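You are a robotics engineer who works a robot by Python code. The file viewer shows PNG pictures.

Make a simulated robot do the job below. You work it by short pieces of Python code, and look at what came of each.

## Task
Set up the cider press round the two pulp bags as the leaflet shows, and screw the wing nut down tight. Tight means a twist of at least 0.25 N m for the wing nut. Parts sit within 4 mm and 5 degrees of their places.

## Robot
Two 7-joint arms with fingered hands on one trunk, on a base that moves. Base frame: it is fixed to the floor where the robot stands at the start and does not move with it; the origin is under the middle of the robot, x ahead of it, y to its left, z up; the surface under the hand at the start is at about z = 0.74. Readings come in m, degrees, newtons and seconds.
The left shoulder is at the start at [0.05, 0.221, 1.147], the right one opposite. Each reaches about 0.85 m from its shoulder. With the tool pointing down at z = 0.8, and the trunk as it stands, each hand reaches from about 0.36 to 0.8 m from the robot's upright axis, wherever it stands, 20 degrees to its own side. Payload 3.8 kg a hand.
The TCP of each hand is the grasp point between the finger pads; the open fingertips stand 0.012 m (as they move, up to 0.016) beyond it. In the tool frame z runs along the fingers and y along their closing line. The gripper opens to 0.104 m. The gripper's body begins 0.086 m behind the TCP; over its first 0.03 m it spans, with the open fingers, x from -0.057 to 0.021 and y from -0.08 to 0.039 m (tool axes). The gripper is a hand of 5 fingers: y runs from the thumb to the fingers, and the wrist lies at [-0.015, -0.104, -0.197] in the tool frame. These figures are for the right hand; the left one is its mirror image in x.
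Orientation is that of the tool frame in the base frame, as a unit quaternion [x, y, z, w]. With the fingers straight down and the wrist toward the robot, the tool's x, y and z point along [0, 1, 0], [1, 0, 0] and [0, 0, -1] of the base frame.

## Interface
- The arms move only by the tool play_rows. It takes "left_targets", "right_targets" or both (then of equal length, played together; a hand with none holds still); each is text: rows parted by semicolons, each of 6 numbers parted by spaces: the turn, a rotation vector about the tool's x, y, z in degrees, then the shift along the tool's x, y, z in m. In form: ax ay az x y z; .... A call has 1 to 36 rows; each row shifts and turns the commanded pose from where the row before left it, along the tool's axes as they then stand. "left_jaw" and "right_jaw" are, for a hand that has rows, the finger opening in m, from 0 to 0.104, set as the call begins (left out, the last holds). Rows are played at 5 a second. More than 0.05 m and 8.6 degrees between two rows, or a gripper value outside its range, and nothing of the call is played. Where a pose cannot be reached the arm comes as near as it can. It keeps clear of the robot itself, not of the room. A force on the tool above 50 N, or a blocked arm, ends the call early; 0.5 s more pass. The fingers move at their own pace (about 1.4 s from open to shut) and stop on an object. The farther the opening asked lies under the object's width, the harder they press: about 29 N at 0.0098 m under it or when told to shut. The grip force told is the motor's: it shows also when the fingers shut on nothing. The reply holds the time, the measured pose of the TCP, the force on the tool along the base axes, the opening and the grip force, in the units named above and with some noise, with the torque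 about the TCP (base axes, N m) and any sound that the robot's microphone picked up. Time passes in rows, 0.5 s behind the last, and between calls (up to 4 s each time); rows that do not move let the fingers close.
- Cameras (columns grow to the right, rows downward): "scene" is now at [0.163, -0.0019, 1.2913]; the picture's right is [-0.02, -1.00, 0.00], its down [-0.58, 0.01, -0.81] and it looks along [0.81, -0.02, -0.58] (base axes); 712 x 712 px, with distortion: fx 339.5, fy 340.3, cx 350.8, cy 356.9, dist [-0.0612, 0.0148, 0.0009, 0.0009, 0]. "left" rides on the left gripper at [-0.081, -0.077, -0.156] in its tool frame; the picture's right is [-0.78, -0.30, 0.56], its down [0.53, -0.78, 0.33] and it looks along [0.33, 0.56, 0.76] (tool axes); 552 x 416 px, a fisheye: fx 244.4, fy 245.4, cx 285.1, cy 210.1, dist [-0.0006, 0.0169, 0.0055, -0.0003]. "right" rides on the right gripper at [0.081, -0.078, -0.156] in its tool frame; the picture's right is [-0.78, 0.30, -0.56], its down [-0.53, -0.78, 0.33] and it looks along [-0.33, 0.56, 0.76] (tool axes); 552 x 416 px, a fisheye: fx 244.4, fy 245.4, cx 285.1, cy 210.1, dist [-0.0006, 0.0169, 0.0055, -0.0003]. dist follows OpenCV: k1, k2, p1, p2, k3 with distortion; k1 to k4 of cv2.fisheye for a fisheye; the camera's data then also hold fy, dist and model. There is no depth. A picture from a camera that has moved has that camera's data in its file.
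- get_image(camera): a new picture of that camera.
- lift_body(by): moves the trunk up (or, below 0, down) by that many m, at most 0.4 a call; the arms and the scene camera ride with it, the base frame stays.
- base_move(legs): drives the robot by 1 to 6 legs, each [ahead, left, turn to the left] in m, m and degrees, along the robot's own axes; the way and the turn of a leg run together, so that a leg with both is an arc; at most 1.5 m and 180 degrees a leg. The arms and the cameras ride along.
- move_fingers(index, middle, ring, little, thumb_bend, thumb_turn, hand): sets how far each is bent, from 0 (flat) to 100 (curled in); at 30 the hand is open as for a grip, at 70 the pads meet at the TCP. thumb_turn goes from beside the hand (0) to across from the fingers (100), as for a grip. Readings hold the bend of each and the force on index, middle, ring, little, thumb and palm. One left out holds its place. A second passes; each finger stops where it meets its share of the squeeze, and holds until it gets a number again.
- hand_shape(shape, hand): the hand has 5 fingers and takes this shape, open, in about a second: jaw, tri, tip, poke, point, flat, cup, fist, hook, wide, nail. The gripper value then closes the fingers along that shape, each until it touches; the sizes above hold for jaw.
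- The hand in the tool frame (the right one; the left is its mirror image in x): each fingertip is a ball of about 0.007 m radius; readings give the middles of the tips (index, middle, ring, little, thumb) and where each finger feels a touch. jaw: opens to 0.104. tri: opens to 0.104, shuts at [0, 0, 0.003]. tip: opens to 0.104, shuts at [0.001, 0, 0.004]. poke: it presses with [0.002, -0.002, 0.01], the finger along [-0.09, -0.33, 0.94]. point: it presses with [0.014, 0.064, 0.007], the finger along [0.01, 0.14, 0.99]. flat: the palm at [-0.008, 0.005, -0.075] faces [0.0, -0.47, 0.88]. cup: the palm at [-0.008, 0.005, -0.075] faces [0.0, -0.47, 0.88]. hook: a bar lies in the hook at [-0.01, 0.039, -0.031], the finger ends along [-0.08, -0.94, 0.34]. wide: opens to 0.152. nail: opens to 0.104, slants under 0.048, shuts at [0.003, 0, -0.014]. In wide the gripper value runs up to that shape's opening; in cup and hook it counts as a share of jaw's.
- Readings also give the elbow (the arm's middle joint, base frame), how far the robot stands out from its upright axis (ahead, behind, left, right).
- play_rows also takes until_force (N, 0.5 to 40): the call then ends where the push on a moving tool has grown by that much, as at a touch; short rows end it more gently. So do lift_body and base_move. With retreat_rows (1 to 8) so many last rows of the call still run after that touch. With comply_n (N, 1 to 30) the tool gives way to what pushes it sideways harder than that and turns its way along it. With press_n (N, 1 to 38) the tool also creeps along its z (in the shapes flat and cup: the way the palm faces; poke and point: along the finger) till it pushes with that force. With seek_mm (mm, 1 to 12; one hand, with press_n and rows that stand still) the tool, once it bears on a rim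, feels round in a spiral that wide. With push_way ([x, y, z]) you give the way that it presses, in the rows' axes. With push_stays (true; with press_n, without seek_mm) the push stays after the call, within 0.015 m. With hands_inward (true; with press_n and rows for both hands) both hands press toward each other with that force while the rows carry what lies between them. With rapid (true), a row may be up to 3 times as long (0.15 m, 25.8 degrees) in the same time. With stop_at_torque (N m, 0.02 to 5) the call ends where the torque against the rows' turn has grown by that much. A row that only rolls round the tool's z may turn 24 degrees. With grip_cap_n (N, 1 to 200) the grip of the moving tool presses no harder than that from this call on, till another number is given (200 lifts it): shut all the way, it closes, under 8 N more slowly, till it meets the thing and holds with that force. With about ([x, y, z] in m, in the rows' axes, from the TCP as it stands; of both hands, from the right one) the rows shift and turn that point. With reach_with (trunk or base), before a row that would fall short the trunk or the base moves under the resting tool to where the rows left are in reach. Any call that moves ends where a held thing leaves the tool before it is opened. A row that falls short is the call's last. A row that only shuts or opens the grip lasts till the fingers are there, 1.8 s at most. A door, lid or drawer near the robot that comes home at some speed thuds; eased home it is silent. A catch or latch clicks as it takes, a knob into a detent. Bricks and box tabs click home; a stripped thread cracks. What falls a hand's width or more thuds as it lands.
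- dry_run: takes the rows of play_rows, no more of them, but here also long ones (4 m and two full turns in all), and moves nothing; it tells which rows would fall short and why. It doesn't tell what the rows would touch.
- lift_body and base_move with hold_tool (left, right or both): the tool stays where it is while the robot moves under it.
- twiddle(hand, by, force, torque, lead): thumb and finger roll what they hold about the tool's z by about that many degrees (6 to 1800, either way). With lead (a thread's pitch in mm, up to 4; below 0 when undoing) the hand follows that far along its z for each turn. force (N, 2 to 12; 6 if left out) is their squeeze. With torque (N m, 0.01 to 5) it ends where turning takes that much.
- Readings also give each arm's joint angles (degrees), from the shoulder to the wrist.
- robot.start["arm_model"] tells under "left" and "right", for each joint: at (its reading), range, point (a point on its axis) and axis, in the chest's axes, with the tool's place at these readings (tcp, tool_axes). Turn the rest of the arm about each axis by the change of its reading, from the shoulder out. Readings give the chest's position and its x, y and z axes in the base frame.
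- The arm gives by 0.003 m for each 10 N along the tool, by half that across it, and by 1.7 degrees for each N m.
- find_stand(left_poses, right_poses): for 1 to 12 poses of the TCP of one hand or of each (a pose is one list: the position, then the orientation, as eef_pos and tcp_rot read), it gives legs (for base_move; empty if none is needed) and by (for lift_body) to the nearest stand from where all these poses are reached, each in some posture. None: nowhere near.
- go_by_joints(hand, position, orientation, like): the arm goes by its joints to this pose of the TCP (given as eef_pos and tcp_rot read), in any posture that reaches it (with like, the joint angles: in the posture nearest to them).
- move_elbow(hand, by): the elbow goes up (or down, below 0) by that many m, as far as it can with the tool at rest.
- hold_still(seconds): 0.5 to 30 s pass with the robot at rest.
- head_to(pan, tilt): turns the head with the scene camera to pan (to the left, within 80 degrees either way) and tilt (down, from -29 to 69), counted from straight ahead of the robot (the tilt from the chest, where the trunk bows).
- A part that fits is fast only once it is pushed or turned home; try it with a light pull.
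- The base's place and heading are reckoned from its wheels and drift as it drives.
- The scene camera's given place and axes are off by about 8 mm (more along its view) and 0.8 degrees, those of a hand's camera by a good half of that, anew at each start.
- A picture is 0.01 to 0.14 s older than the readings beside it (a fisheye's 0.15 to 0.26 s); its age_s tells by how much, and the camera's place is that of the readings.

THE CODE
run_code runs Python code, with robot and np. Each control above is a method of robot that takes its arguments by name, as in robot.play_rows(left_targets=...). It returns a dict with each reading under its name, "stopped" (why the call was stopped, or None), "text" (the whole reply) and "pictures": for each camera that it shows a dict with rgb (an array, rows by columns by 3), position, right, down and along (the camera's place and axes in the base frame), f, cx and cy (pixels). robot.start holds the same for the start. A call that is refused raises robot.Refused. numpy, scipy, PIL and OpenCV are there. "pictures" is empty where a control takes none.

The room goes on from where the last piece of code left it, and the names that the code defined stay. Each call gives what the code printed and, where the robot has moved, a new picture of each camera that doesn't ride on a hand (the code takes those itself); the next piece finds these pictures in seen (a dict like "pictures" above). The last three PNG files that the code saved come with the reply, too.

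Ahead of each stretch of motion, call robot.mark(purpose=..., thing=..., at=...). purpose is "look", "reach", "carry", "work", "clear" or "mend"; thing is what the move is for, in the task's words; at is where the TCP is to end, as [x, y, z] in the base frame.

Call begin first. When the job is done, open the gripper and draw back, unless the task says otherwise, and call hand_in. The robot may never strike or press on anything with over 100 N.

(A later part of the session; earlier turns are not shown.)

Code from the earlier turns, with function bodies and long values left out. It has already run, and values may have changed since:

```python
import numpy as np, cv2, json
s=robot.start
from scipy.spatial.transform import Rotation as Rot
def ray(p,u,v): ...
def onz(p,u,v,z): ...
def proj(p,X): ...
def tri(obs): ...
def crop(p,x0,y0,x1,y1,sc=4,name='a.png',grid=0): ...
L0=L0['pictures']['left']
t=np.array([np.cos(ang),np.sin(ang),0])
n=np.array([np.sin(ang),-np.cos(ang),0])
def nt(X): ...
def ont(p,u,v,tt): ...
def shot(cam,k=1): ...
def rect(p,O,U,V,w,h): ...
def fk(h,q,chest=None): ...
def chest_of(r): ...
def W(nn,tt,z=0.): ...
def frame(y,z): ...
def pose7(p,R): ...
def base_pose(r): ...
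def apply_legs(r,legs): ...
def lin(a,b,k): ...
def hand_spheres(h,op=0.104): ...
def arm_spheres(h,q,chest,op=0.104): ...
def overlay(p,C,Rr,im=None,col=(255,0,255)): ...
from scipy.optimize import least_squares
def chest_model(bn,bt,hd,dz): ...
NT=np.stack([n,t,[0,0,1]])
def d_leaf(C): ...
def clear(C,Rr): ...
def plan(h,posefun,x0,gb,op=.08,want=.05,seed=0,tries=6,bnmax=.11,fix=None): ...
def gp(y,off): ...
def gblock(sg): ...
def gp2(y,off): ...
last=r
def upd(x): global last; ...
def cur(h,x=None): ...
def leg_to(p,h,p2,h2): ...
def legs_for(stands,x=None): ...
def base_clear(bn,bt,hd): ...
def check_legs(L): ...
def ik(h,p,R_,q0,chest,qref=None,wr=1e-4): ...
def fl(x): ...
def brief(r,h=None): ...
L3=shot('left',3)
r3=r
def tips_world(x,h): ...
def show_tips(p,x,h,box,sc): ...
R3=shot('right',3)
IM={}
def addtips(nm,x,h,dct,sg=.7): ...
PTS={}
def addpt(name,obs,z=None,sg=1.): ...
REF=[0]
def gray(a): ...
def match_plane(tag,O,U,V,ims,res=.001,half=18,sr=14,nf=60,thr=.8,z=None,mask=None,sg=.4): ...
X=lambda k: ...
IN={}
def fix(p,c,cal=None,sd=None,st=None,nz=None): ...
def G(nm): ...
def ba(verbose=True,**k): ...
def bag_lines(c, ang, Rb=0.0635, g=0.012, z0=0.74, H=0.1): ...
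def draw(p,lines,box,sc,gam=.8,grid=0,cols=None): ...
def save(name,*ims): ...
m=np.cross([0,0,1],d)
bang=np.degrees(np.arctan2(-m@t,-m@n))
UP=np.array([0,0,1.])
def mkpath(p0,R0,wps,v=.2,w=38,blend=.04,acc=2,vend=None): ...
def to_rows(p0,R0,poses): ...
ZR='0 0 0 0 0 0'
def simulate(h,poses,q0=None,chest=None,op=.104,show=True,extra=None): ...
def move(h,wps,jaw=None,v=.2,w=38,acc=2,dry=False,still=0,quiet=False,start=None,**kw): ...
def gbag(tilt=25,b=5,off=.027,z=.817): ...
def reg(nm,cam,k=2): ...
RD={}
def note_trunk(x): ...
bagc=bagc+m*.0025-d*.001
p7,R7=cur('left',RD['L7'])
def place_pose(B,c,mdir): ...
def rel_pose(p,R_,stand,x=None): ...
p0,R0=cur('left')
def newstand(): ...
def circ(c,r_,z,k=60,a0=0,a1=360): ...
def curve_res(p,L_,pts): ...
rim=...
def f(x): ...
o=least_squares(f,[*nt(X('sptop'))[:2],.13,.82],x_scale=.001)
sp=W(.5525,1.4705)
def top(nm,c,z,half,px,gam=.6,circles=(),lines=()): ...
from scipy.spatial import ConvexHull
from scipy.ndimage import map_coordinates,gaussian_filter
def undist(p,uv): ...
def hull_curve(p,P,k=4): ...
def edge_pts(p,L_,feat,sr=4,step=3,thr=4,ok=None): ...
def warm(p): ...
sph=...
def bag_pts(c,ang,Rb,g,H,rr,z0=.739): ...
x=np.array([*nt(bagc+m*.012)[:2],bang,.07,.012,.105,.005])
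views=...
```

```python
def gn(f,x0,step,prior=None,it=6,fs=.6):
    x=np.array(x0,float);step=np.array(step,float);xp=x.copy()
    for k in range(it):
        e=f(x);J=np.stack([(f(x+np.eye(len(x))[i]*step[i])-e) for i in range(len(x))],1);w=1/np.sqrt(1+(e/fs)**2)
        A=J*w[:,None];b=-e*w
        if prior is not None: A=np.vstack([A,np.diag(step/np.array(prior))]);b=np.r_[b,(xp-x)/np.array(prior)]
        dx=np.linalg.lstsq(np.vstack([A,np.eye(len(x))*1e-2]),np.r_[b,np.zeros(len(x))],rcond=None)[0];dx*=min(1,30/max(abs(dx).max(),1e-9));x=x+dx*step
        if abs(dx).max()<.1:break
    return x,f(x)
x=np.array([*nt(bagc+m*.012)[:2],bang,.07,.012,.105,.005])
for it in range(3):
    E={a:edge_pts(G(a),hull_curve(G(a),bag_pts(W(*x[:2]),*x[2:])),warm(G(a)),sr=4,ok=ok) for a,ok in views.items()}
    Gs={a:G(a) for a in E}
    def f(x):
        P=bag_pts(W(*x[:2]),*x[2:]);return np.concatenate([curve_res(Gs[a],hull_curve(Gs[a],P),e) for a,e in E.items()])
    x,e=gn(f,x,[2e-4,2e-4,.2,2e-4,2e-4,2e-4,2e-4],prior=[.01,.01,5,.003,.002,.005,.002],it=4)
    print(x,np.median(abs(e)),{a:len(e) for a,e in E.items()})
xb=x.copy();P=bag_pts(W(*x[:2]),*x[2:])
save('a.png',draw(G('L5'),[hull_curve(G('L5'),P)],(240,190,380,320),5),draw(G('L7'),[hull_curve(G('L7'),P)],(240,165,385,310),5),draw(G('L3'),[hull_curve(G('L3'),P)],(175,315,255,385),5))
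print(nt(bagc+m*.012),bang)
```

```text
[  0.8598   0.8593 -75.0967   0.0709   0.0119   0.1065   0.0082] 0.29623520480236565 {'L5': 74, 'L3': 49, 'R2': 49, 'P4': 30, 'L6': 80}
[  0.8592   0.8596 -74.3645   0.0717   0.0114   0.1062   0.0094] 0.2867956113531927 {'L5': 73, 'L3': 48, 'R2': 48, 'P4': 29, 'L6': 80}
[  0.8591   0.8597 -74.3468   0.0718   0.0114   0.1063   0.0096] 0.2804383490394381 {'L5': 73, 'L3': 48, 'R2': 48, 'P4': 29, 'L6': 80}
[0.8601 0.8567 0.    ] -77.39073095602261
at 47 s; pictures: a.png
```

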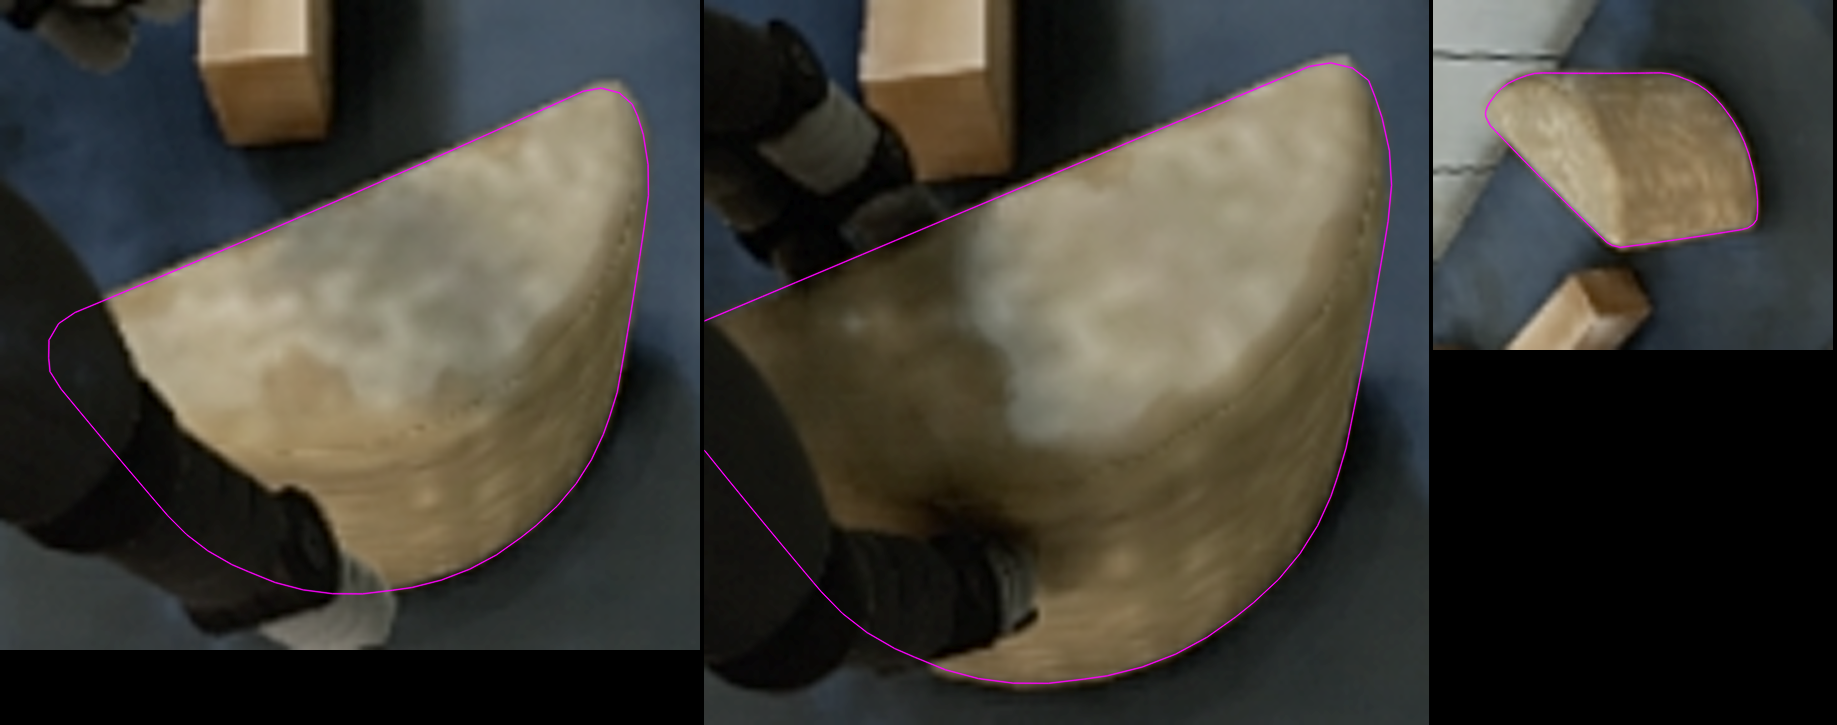

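```python
def hdir(deg): return np.cos(np.radians(deg))*n+np.sin(np.radians(deg))*t
BAG1=dict(c=R7.T@(W(*xb[:2],.739)-p7),m=R7.T@(-hdir(-75)),up=R7.T@UP)
BAGT=(bag_pts(W(*xb[:2]),*xb[2:])-p7)@R7
REF[0]=3;ba(False)
AX=-2.0
pp,Rp=place_pose(BAG1,sp+[0,0,.808]-hdir(90+AX)*.0005,hdir(90+AX))
robot.mark(purpose='carry',thing='pulp bag',at=fl(pp))
wps=[(pp+[0,0,.06]-t*.03,Rp),(pp+[0,0,.036],Rp)]
Q=simulate('left',mkpath(*cur('left'),wps),op=.05)
r=move('left',wps,v=.1)
reg('L10','left',3);reg('P8','scene',2)
p,R_=cur('left');Pw=BAGT@R_.T+p
ring=[circ(sp,.075,.832),circ(sp,.098,.832),circ(sp,.1344,.8266),np.array([sp+[0,0,.82],sp+[0,0,1.054]])]
save('a.png',draw(G('L10'),[hull_curve(G('L10'),Pw)]+ring,(220,90,450,350),4,gam=.6),draw(G('P8'),[hull_curve(G('P8'),Pw)]+ring,(215,305,355,485),6,gam=.6))
```

```text
sim 6 rows; end q [ 11.   5. -10. 101. -39. -94. 102.] err 0.0 clear leaf/wall/table/spindle [ 0.221  0.437  0.181 -0.011]
t 49.7 stopped None base [-0.0102  1.1943] -7.700000000000003 chest [0.8087, 0.8869, 1.3041]
left nt [0.5195 1.4322 0.9383] F [-0.6, 0.6, -6.1] M [0.12, 0.12, -0.03] w 0.0393 g 27.5 [14.1, 11.7, 4.4, 0.0, 24.9, 0.0] q [11.9, 11.2, -14.8, 101.0, -33.6, -97.7, 107.2]
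  * left_touch [[-0.0092, 0.025, 0.0036], [0.008, 0.0227, 0.0034], [0.0318, 0.0123, -0.0337], None, [-0.0014, -0.0291, 0.0036]]
  * left joints allow a turn about the tool's z of [130.0, -120.0]
   off target mm [-2.8 -0.7  0.1] deg 0.34
at 50 s; pictures: scene, a.png
```

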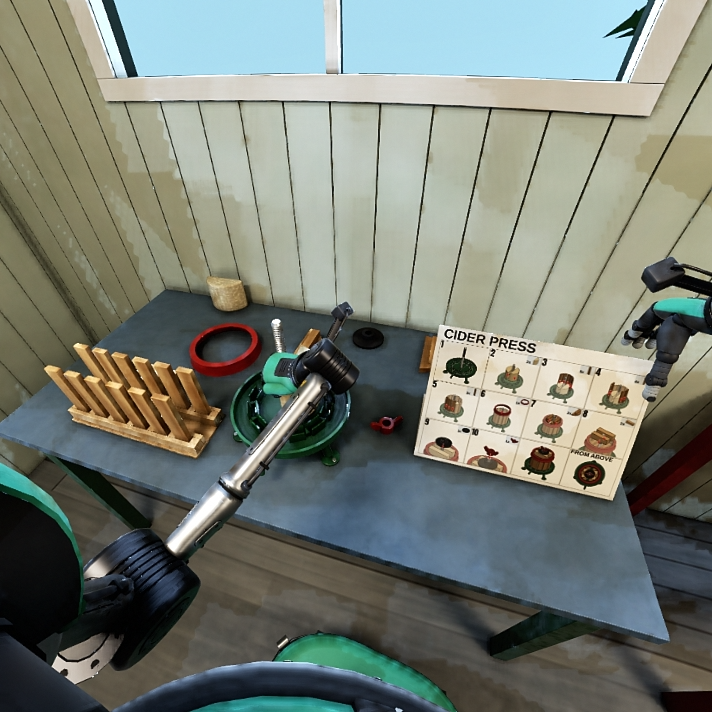

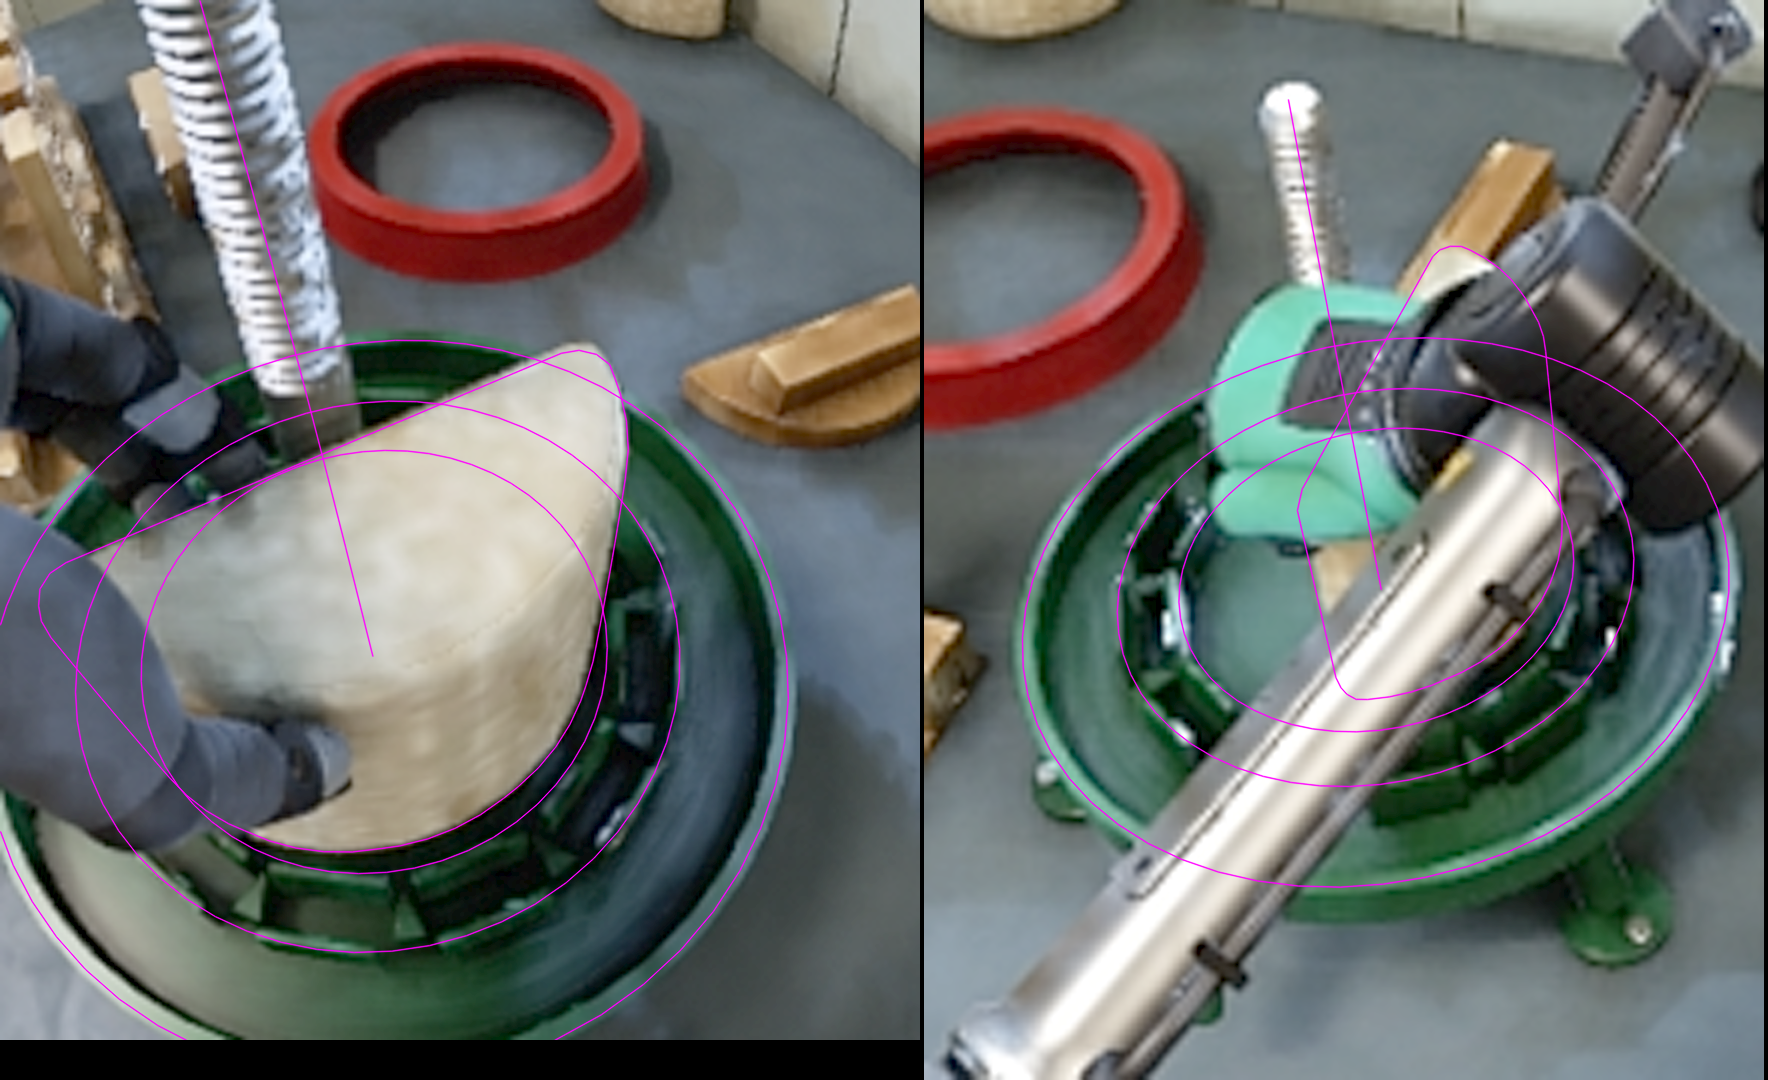

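```python
r=move('left',[(pp+[0,0,.028],Rp),(pp+[0,0,-.012],Rp)],v=.03,until_force=7,acc=0)
p,R_=cur('left');print('bag bottom centre',nt(p+R_@BAG1['c']-sp))
reg('L11','left',2)
Pw=BAGT@R_.T+p
save('a.png',draw(G('L11'),[hull_curve(G('L11'),Pw)]+ring,(220,90,450,350),4,gam=.6))
```

```text
t 51.6 stopped stopped in row 6 (left hand): the force on the tool changed by as much as was asked; the commanded pose now lies on the row's line, as far along as the tool got base [-0.0101  1.1944] -7.700000000000003 chest [0.8084, 0.887, 1.3044]
left nt [0.5262 1.4336 0.9168] F [0.1, 0.2, -4.1] M [0.08, -0.08, 0.02] w 0.0397 g 28.1 [14.0, 12.7, 0.3, 0.0, 25.7, 0.0] q [11.7, 11.8, -15.9, 97.4, -33.4, -94.4, 110.3]
  * left_touch [[-0.0085, 0.0258, 0.004], [0.0089, 0.0244, 0.0034], None, None, [0.0001, -0.028, 0.0038]]
  * left joints allow a turn about the tool's z of [130.0, -120.0]
  * stopped in row 6 (left hand) the force on the tool changed by as much as was asked; the commanded pose now lies on the row's line, as far along as the tool got
   off target mm [ 3.9  0.6 26.6] deg 0.65
bag bottom centre [0.0047 0.0008 0.8231]
at 52 s; pictures: scene, a.png
```

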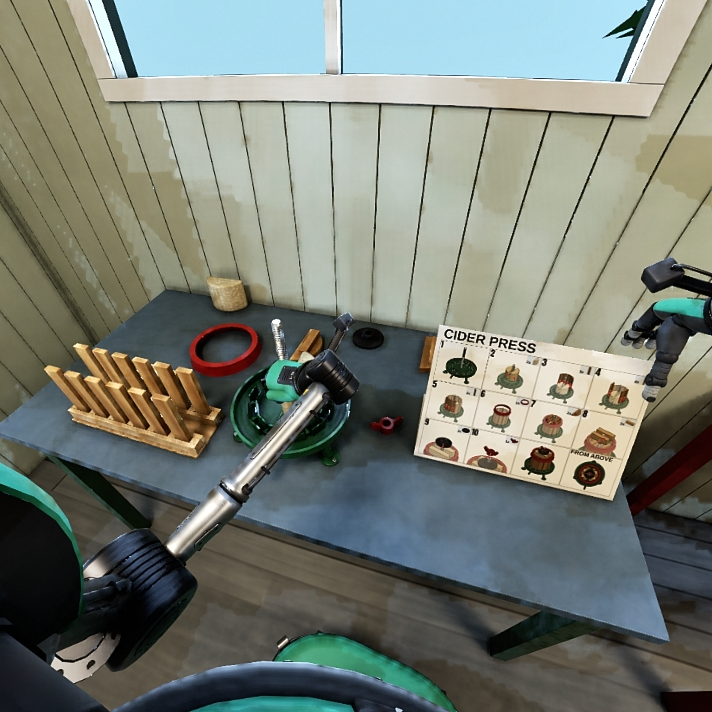

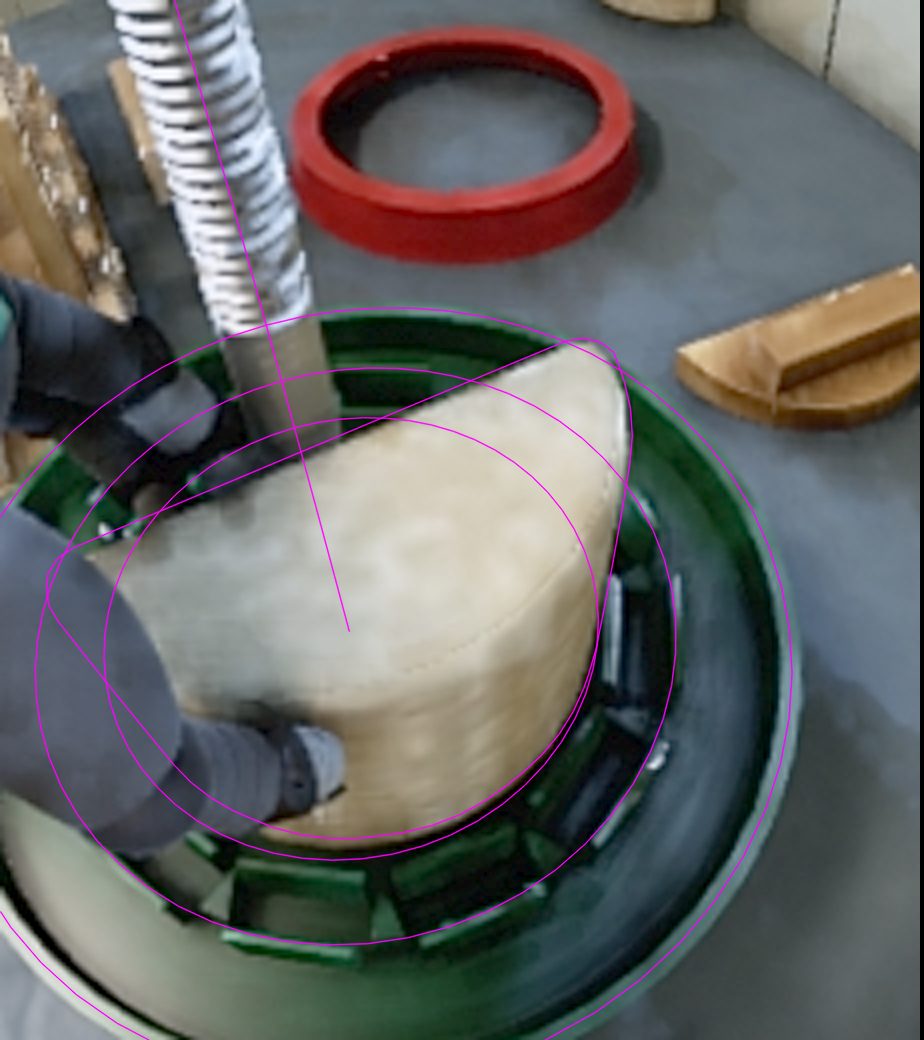

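```python
import re
def dry_tips(h,rows):
    o=robot.dry_run(**{h+'_targets':rows});tx=o['text'];k=[k for k in o if 'fingertips' in k]
    return np.array(o[k[0]]),tx
for rows in (ZR,'0 0 0 0.5 0 0','0 0 0 0 0 -0.1'):
    print(dry_tips('left',rows)[1])
print(tips_world(last,'left'));p,R_=cur('left');print(R_.T*[[.5],[0],[-.1]])
```

```text
every row is in reach
left fingertips at the last pose, as now bent (base frame): [[1.402, 0.68, 0.917], [1.391, 0.692, 0.909], [1.335, 0.701, 0.962], [1.325, 0.709, 0.963], [1.35, 0.646, 0.909]]
every row is in reach
left fingertips at the last pose, as now bent (base frame): [[1.115, 1.03, 0.705], [1.104, 1.042, 0.697], [1.048, 1.051, 0.75], [1.038, 1.059, 0.75], [1.063, 0.996, 0.697]]
every row is in reach
left fingertips at the last pose, as now bent (base frame): [[1.368, 0.707, 1.007], [1.357, 0.719, 0.999], [1.301, 0.728, 1.052], [1.291, 0.736, 1.053], [1.316, 0.673, 0.999]]
[[1.4017 0.6786 0.9196]
 [1.3911 0.6903 0.9116]
 [1.3336 0.6992 0.9633]
 [1.3247 0.7066 0.9644]
 [1.3507 0.6429 0.9108]]
[[-0.2857  0.3496 -0.215 ]
 [ 0.      0.      0.    ]
 [-0.0345  0.0271  0.0899]]
at 52 s; pictures: scene
```

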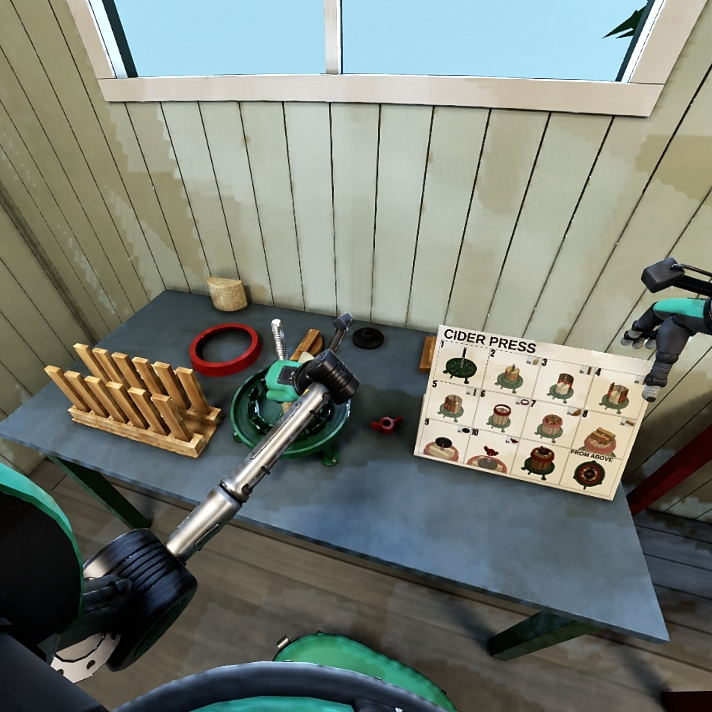

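```python
def cmd(h):
    T0=dry_tips(h,ZR)[0];ax=[]
    for rw in ('0 0 0 1.5 0 0','0 0 0 0 1.5 0'): ax.append((dry_tips(h,rw)[0]-T0).mean(0)/1.5)
    x,y=ax;assert abs(np.linalg.norm(x)-1)<.003 and abs(np.linalg.norm(y)-1)<.003,(x,y)
    u_,_,vt=np.linalg.svd(np.stack([x,y,np.cross(x,y)],1));R_=u_@vt
    return (T0-np.array(last[h+'_fingertips'])@R_.T).mean(0),R_
pc_,Rc_=cmd('left');p,R_=cur('left');print(nt(pc_-p),np.degrees(Rot.from_matrix(Rc_@R_.T).as_rotvec()),np.degrees(Rot.from_matrix(Rc_@Rp.T).as_rotvec()))
_move=move
def move(h,wps,**k):
    if 'start' not in k:k['start']=cmd(h)
    return _move(h,wps,**k)
pp2=pp-t*.0018
r=move('left',[(pp2+[0,0,.018],Rp),(pp2+[0,0,.016],Rp),(pp2+[0,0,-.012],Rp)],v=[.02,.01,.025],until_force=8,acc=0)
p,R_=cur('left');print('bag bottom centre',nt(p+R_@BAG1['c']-sp))
reg('L11','left',2)
Pw=BAGT@R_.T+p
save('a.png',draw(G('L11'),[hull_curve(G('L11'),Pw)]+ring,(220,90,450,350),4,gam=.6))
```

```text
[-0.0014  0.0015 -0.0021] [-0.0015  0.5067 -0.1249] [ 0.0371 -0.1232 -0.2673]
t 53.9 stopped stopped in row 9 (left hand): the force on the tool changed by as much as was asked; the commanded pose now lies on the row's line, as far along as the tool got base [-0.0101  1.1944] -7.700000000000003 chest [0.8083, 0.8871, 1.3042]
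left nt [0.5226 1.4309 0.9042] F [0.0, -0.6, -4.1] M [0.04, 0.01, -0.08] w 0.0397 g 27.6 [14.6, 11.8, 0.1, 0.1, 26.0, 0.0] q [11.0, 12.5, -16.8, 96.6, -32.4, -93.6, 112.2]
  * left_touch [[-0.0084, 0.0252, 0.0042], [0.0093, 0.0233, 0.003], None, None, [-0.0016, -0.0283, 0.0044]]
  * left joints allow a turn about the tool's z of [130.0, -120.0]
  * stopped in row 9 (left hand) the force on the tool changed by as much as was asked; the commanded pose now lies on the row's line, as far along as the tool got
   off target mm [ 0.2 -0.3 14. ] deg 0.37
bag bottom centre [ 0.0008 -0.0028  0.8101]
at 54 s; pictures: scene, a.png
```

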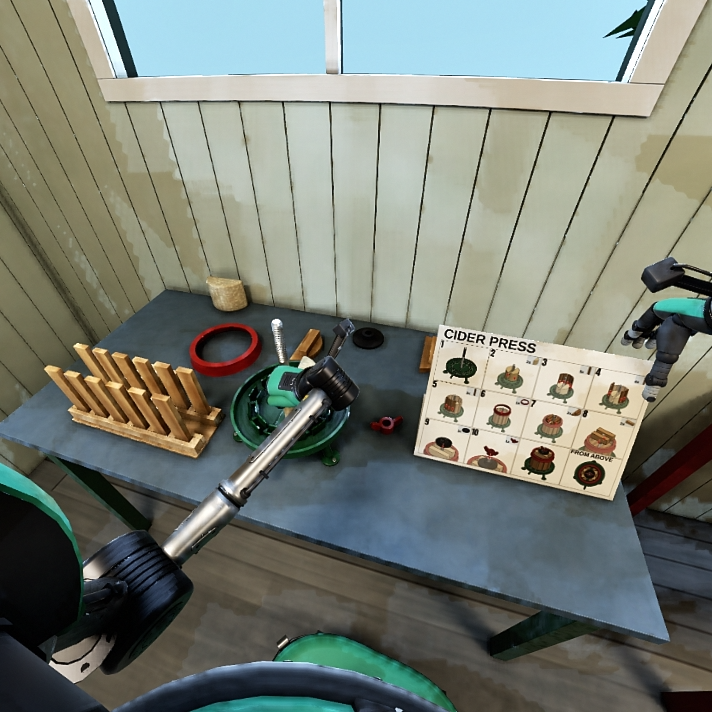

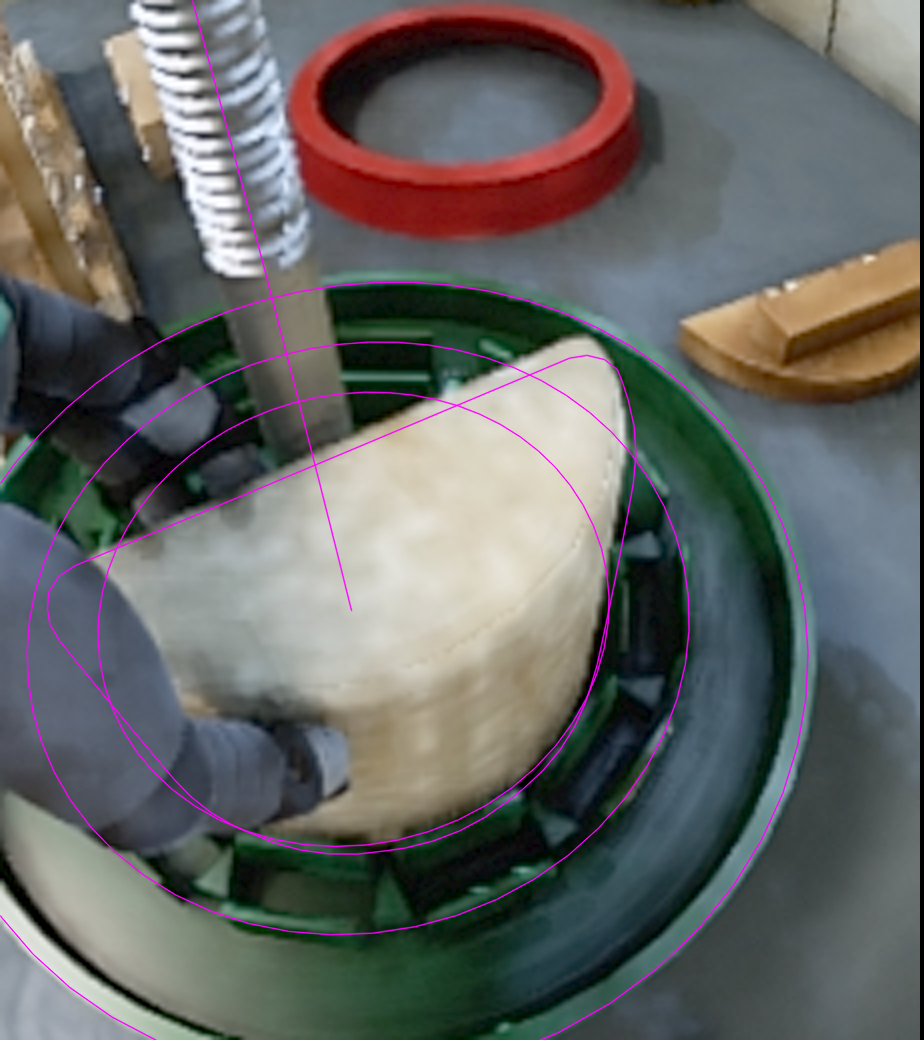

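```python
def cam_T(p):
    Rc=np.stack([p['right'],p['down'],p['along']],1);u_,_,vt=np.linalg.svd(Rc);return p['position'],u_@vt
MOUNT={}
for h,lst in (('left',[(L0,s),(L3,r3),(IM['L4'][0],RD['L4']),(IM['L9'][0],RD['L9'])]),('right',[(R0,s),(R3,r3),(IM['R9'][0],RD['R9'])])):
    A=[];B=[]
    for p_,x in lst:
        pt,Rt=cur(h,x);pc_,Rc_=cam_T(p_);A.append(Rt.T@(pc_-pt));B.append(Rt.T@Rc_)
    MOUNT[h]=(np.mean(A,0),Rot.from_matrix(B).mean().as_matrix());print(np.array(A))
def tool_pic(nm):
    p_,h,_=IM[nm];pc_,Rc_=cam_T(p_);Rt=Rc_@MOUNT[h][1].T;return pc_-Rt@MOUNT[h][0],Rt
for nm in ('L5','L6','L7','L8','L10','L11'): print(nm,nt(tool_pic(nm)[0]-cur('left',RD[nm])[0])*1e3)
x=np.array([.95,1.86,-130.]);sh=xb[3:]
views={'L9':None,'L10':None,'P7':None,'L5':None}
save('a.png',draw(G('L9'),[],(370,60,425,120),8,grid=10),draw(G('P7'),[],(195,265,260,320),8,grid=10),draw(G('L5'),[],(280,12,320,55),10,grid=10))
```

```text
[[-0.0794 -0.0779 -0.1548]
 [-0.0794 -0.0775 -0.1567]
 [-0.0797 -0.0784 -0.154 ]
 [-0.0798 -0.0766 -0.1551]]
Traceback (most recent call last):
  File "code41", line 8, in <module>
    pt,Rt=cur(h,x);pc_,Rc_=cam_T(p_);A.append(Rt.T@(pc_-pt));B.append(Rt.T@Rc_)
                           ~~~~~^^^^
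  File "code41", line 3, in cam_T
    Rc=np.stack([p['right'],p['down'],p['along']],1);u_,_,vt=np.linalg.svd(Rc);return p['position'],u_@vt
                 ~^^^^^^^^^
IndexError: only integers, slices (`:`), ellipsis (`...`), numpy.newaxis (`None`) and integer or boolean arrays are valid indices
at 54 s; pictures: none, as the robot has not moved
```

```python
pt,Rt=cur('left')
for i in range(4):
    p_=robot.get_image(camera='left')['pictures']['left'];pc_,Rc_=cam_T(p_);print(Rt.T@(pc_-pt),np.degrees(Rot.from_matrix(Rt.T@Rc_@MOUNT['left'][1].T).as_rotvec()),p_['age_s'])
for nm in ('L4','L5','L6','L7','L8','L9','L10','L11'):
    pt,Rt=cur('left',RD[nm]);pc_,Rc_=cam_T(IM[nm][0]);print(nm,Rt.T@(pc_-pt),np.degrees(Rot.from_matrix(Rt.T@Rc_@MOUNT['left'][1].T).as_rotvec()))
save('a.png',draw(G('L9'),[],(370,60,425,120),8,grid=10),draw(G('P7'),[],(195,265,260,320),8,grid=10),draw(G('L5'),[],(280,12,320,55),10,grid=10))
```

```text
[-0.0802 -0.0745 -0.1558] [ 0.0066 -0.066  -0.0447] 0.216
[-0.0802 -0.0745 -0.1558] [ 0.0066 -0.066  -0.0447] 0.216
[-0.0802 -0.0745 -0.1558] [ 0.0066 -0.066  -0.0447] 0.216
[-0.0802 -0.0745 -0.1558] [ 0.0066 -0.066  -0.0447] 0.216
L4 [-0.0797 -0.0784 -0.154 ] [-0.0558  0.0168 -0.06  ]
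L5 [-0.0795 -0.0769 -0.1555] [-0.0418  0.1372 -0.0538]
L6 [-0.0812 -0.0767 -0.1552] [ 0.029   0.1131 -0.0035]
L7 [-0.0809 -0.0766 -0.1566] [ 0.0545  0.0456 -0.0285]
L8 [-0.0803 -0.0781 -0.156 ] [ 0.0032  0.0445 -0.0302]
L9 [-0.0798 -0.0766 -0.1551] [ 0.004   0.0932 -0.1152]
L10 [-0.0818 -0.076  -0.1538] [-0.1142  0.208   0.0606]
L11 [-0.0802 -0.0745 -0.1558] [ 0.0066 -0.066  -0.0447]
at 54 s; pictures: a.png
```

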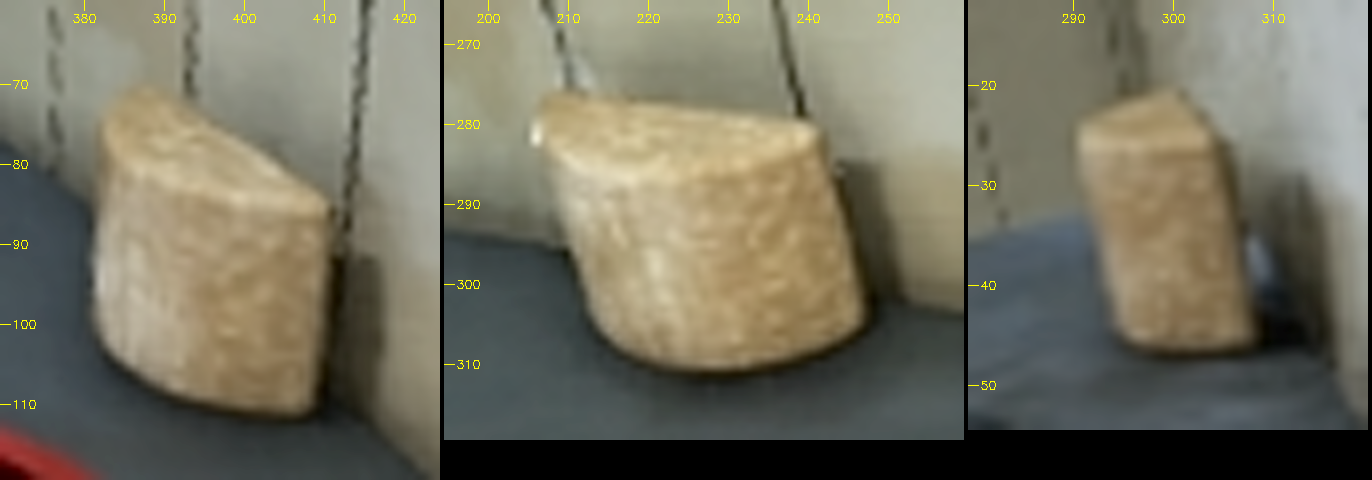

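```python
r2=dict(left_eef_pos=[1.0536,0.3542,1.0943],left_tcp_rot=[0.852,0.524,-0.001,-0.001],right_eef_pos=[0.868,-0.091,1.0698],right_tcp_rot=[0.851,0.525,-0.002,-0.001])
RD.update(L0=s,R0=s,L2=r2,R2=r2,L3=r3,R3=r3)
for h in ('left','right'):
    A=[];B=[]
    for nm,(p_,c,st) in IM.items():
        if c==h: pt,Rt=cur(h,RD[nm]);pc_,Rc_=cam_T(p_);A.append(Rt.T@(pc_-pt));B.append(Rt.T@Rc_)
    MOUNT[h]=(np.mean(A,0),Rot.from_matrix(B).mean().as_matrix());print(h,np.mean(A,0),np.std(A,0))
MOUNT['right']=(MOUNT['left'][0]*[-1,1,1],MOUNT['right'][1])
RAW=dict(IM)
def remount(p_,h,x):
    pt,Rt=cur(h,x);pc_,Rc_=cam_T(p_);Rt=Rot.from_matrix([Rt,Rc_@MOUNT[h][1].T]).mean(weights=[.7,.3]).as_matrix();Rc_=Rt@MOUNT[h][1]
    q=dict(p_);q.update(position=pt+Rt@MOUNT[h][0],right=Rc_[:,0],down=Rc_[:,1],along=Rc_[:,2]);return q
ba()
for nm,(p_,c,st) in RAW.items():
    if c!='scene': IM[nm]=(remount(p_,c,RD[nm]),c,st)
ba()
def reg(nm,cam,k=2):
    p_=shot(cam,k);RAW[nm]=(p_,cam,REF[0]);IM[nm]=(p_ if cam=='scene' else remount(p_,cam,last),cam,REF[0]);RD[nm]=last;IN.pop(nm,None);return G(nm)
print(nt(X('sptop')))
save('b.png',*[draw(G(a),ring,(220,90,450,350),3,gam=.6) for a in ('L10','L11')])
x=np.array([.99,1.87,175.]);sh=xb[3:]
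views=['L9','P7','L5','P0']
for it,sr in enumerate((7,5,3,3)):
    Gs={a:G(a) for a in views}
    E={a:edge_pts(Gs[a],hull_curve(Gs[a],bag_pts(W(*x[:2]),x[2],*sh)),(lambda q:q[...,0]-q[...,2]*1.)(Gs[a]['rgb'].astype(float)),sr=sr) for a in views}
    def f(x):
        P=bag_pts(W(*x[:2]),x[2],*sh);return np.concatenate([curve_res(Gs[a],hull_curve(Gs[a],P),e) for a,e in E.items()])
    x,e=gn(f,x,[3e-4,3e-4,.3]);print(x,np.median(abs(e)))
xb2=x.copy();P=bag_pts(W(*x[:2]),x[2],*sh)
save('a.png',*[draw(G(a),[hull_curve(G(a),P)],b,8) for a,b in (('L9',(370,60,425,120)),('P7',(195,265,260,320)),('L5',(280,12,320,55)))])
```

```text
left [-0.0802 -0.077  -0.1554] [0.0008 0.0011 0.0009]
right [ 0.0808 -0.0771 -0.1562] [0.001  0.0006 0.0004]
scene [ 4.5   0.54 10.29  0.43  0.86  0.44 -0.    0.   -0.  ] +- [0.8 0.8 0.7 0.1 0.1 0.1 0.  0.  0. ]
left [ 5.62  8.04 -8.87 -0.09 -0.15  0.42 -0.    0.   -0.  ] +- [0.6 0.6 0.8 0.1 0.1 0.1 0.  0.  0. ]
right [ 0.36  2.12 -7.42  0.19 -0.03 -0.06  0.   -0.    0.  ] +- [0.6 0.6 0.9 0.1 0.1 0.1 0.  0.  0. ]
cost 155.8 table z 0.7395 {0: [-7.0, 25.1, -1.4], 1: [-1.2, 7.0, -0.8], 2: [-1.5, 9.8, -0.3], 3: [0.0, -0.0, 0.0]}
{'P7': (45, 0.06), 'R9': (44, 0.1), 'R2': (34, 0.14), 'L3': (52, 0.09), 'L2': (112, 0.06), 'L5': (3, 0.98), 'P4': (28, 0.07), 'L9': (3, 0.2), 'L0': (72, 0.09), 'R3': (45, 0.06), 'R0': (9, 0.08), 'P6': (35, 0.06)}
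tips [0.3, 0.5, 1.6, 1.6, 1.1, 0.3, 1.2, 2.0, 0.9, 0.3, 0.5, 0.6, 0.8, 0.2, 1.7, 1.1, 0.5, 1.5]
scene [ 4.09  0.34 10.79  0.42  0.88  0.48  0.    0.    0.  ] +- [0.8 0.8 0.7 0.1 0.1 0.1 0.  0.  0. ]
left [ 4.72  8.45 -8.87 -0.08 -0.07  0.47 -0.    0.    0.  ] +- [0.6 0.6 0.8 0.1 0.1 0.1 0.  0.  0. ]
right [-0.19  0.28 -7.57  0.13  0.   -0.09 -0.   -0.    0.  ] +- [0.6 0.6 0.9 0.1 0.1 0.1 0.  0.  0. ]
cost 145.7 table z 0.7392 {0: [-8.2, 24.4, -1.4], 1: [-2.0, 5.6, -0.7], 2: [-1.9, 9.1, -0.2], 3: [0.0, -0.0, 0.0]}
{'P7': (45, 0.07), 'R9': (44, 0.12), 'R2': (34, 0.15), 'L3': (52, 0.1), 'L2': (112, 0.06), 'L5': (3, 0.88), 'P4': (28, 0.06), 'L9': (3, 0.22), 'L0': (72, 0.09), 'R3': (45, 0.06), 'R0': (9, 0.07), 'P6': (35, 0.06)}
tips [0.7, 0.1, 1.4, 1.5, 1.0, 0.4, 0.9, 1.6, 1.1, 0.4, 0.7, 0.5, 0.6, 0.2, 1.4, 1.0, 0.3, 1.4]
[0.553  1.4704 1.0537]
[  1.0172   1.8854 177.4024] 0.36068024556581174
[  1.019    1.8874 177.7152] 0.24732269998927742
[  1.0189   1.8873 177.6092] 0.26366576134203457
[  1.0189   1.8873 177.6263] 0.26420839537430907
at 54 s; pictures: b.png, a.png
```

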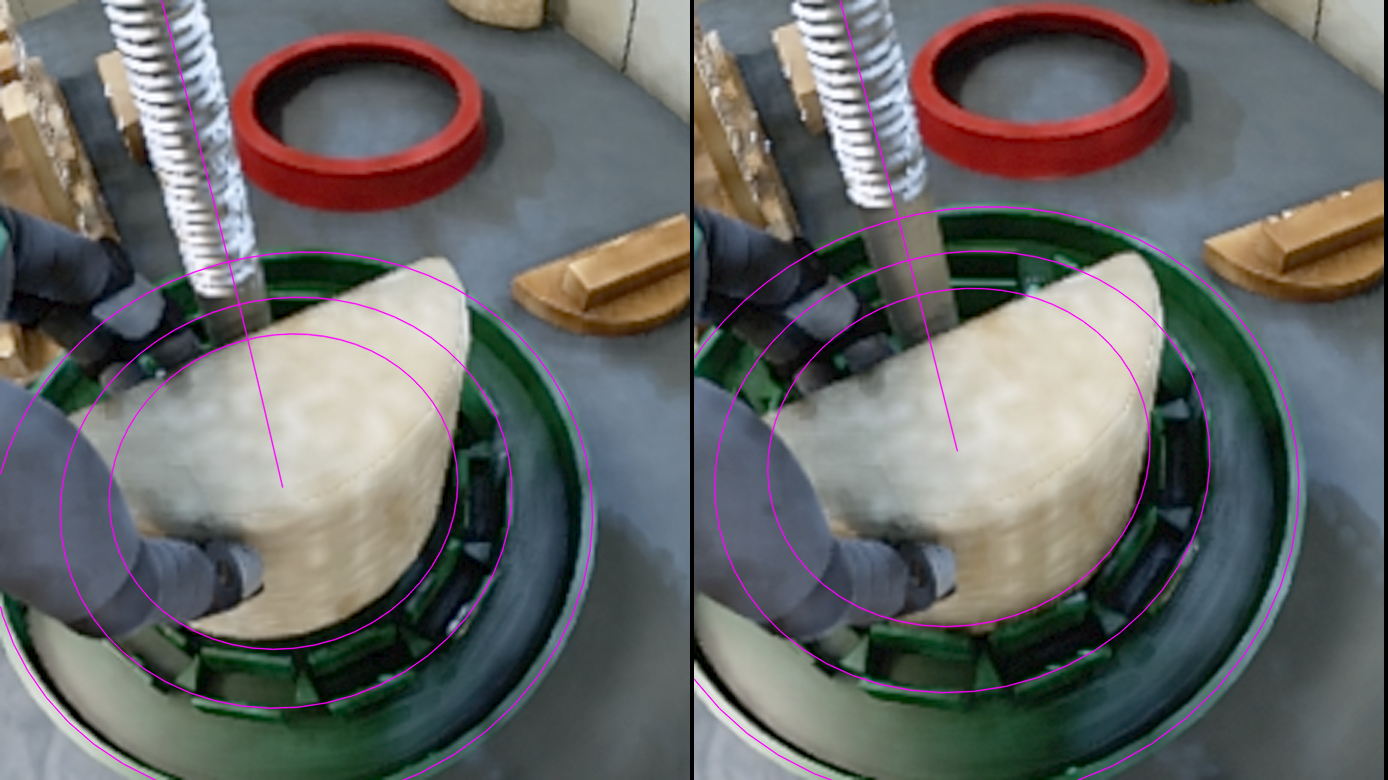

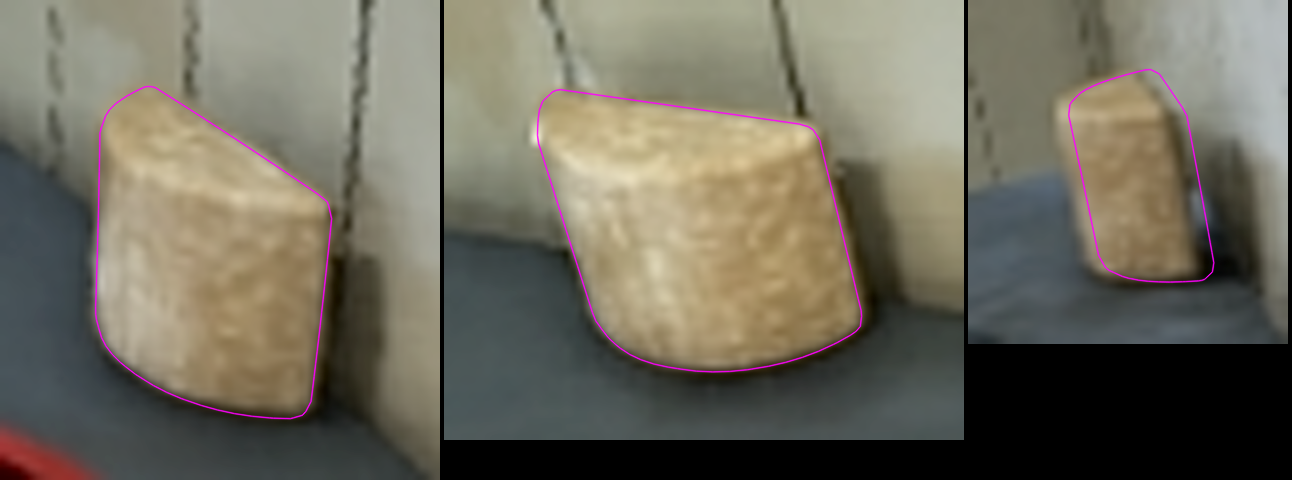

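```python
def in_tool(nm):
    p_=G(nm);pt,Rt=cur(IM[nm][1],RD[nm]);q=fix(IM[nm][0],IM[nm][1]);q=dict(q)
    q.update(position=Rt.T@(q['position']-pt),right=Rt.T@q['right'],down=Rt.T@q['down'],along=Rt.T@q['along']);return q
q=in_tool('L8')
lines=[];cols=[]
for y in np.arange(0.01,.071,.01): lines.append([[-.01,y,-.07],[-.01,y,.01]]);cols.append((255,0,255) if abs(y-.03)>1e-6 else (255,0,0))
for z in np.arange(-.07,.011,.01): lines.append([[-.01,.01,z],[-.01,.07,z]]);cols.append((0,255,255) if abs(z)>1e-6 else (255,255,0))
a=draw(q,lines,(200,145,305,235),9,gam=.55,cols=cols)
lines=[];cols=[]
for y in np.arange(-0.06,.001,.01): lines.append([[0,y,-.08],[0,y,.01]]);cols.append((255,0,255) if abs(y+.03)>1e-6 else (255,0,0))
for z in np.arange(-.08,.011,.01): lines.append([[0,-.06,z],[0,0,z]]);cols.append((0,255,255) if abs(z)>1e-6 else (255,255,0))
save('a.png',a,draw(q,lines,(185,205,325,325),6.5,gam=.55,cols=cols))
for nm,pts in (('P4',[(325,443),(430,443),(270,441)]),('P3',[(320,497),(410,500)]),('P2',[(385,508),(470,530),(545,552)])): print(nm,[nt(onz(G(nm),u,v,0))[:2] for u,v in pts])
print('back edge',[nt(onz(G('P7'),u,v,.7392))[:2] for u,v in [(165,290),(255,304),(330,315),(425,332)]],nt(X('bright')))
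save('b.png',draw(G('P7'),[],(120,180,440,350),5,grid=20))
```

```text
P4 [array([0.9849, 0.7308]), array([0.9821, 0.2907]), array([0.9947, 0.9771])]
P3 [array([0.9872, 0.7022]), array([0.9943, 0.2968])]
P2 [array([0.9851, 0.6865]), array([0.9809, 0.3235]), array([0.9641, 0.0287])]
back edge [array([1.0302, 2.1942]), array([1.0172, 1.7988]), array([1.0131, 1.5131]), array([0.9939, 1.1854])] [0.9807 0.7045 0.7385]
at 54 s; pictures: a.png, b.png
```

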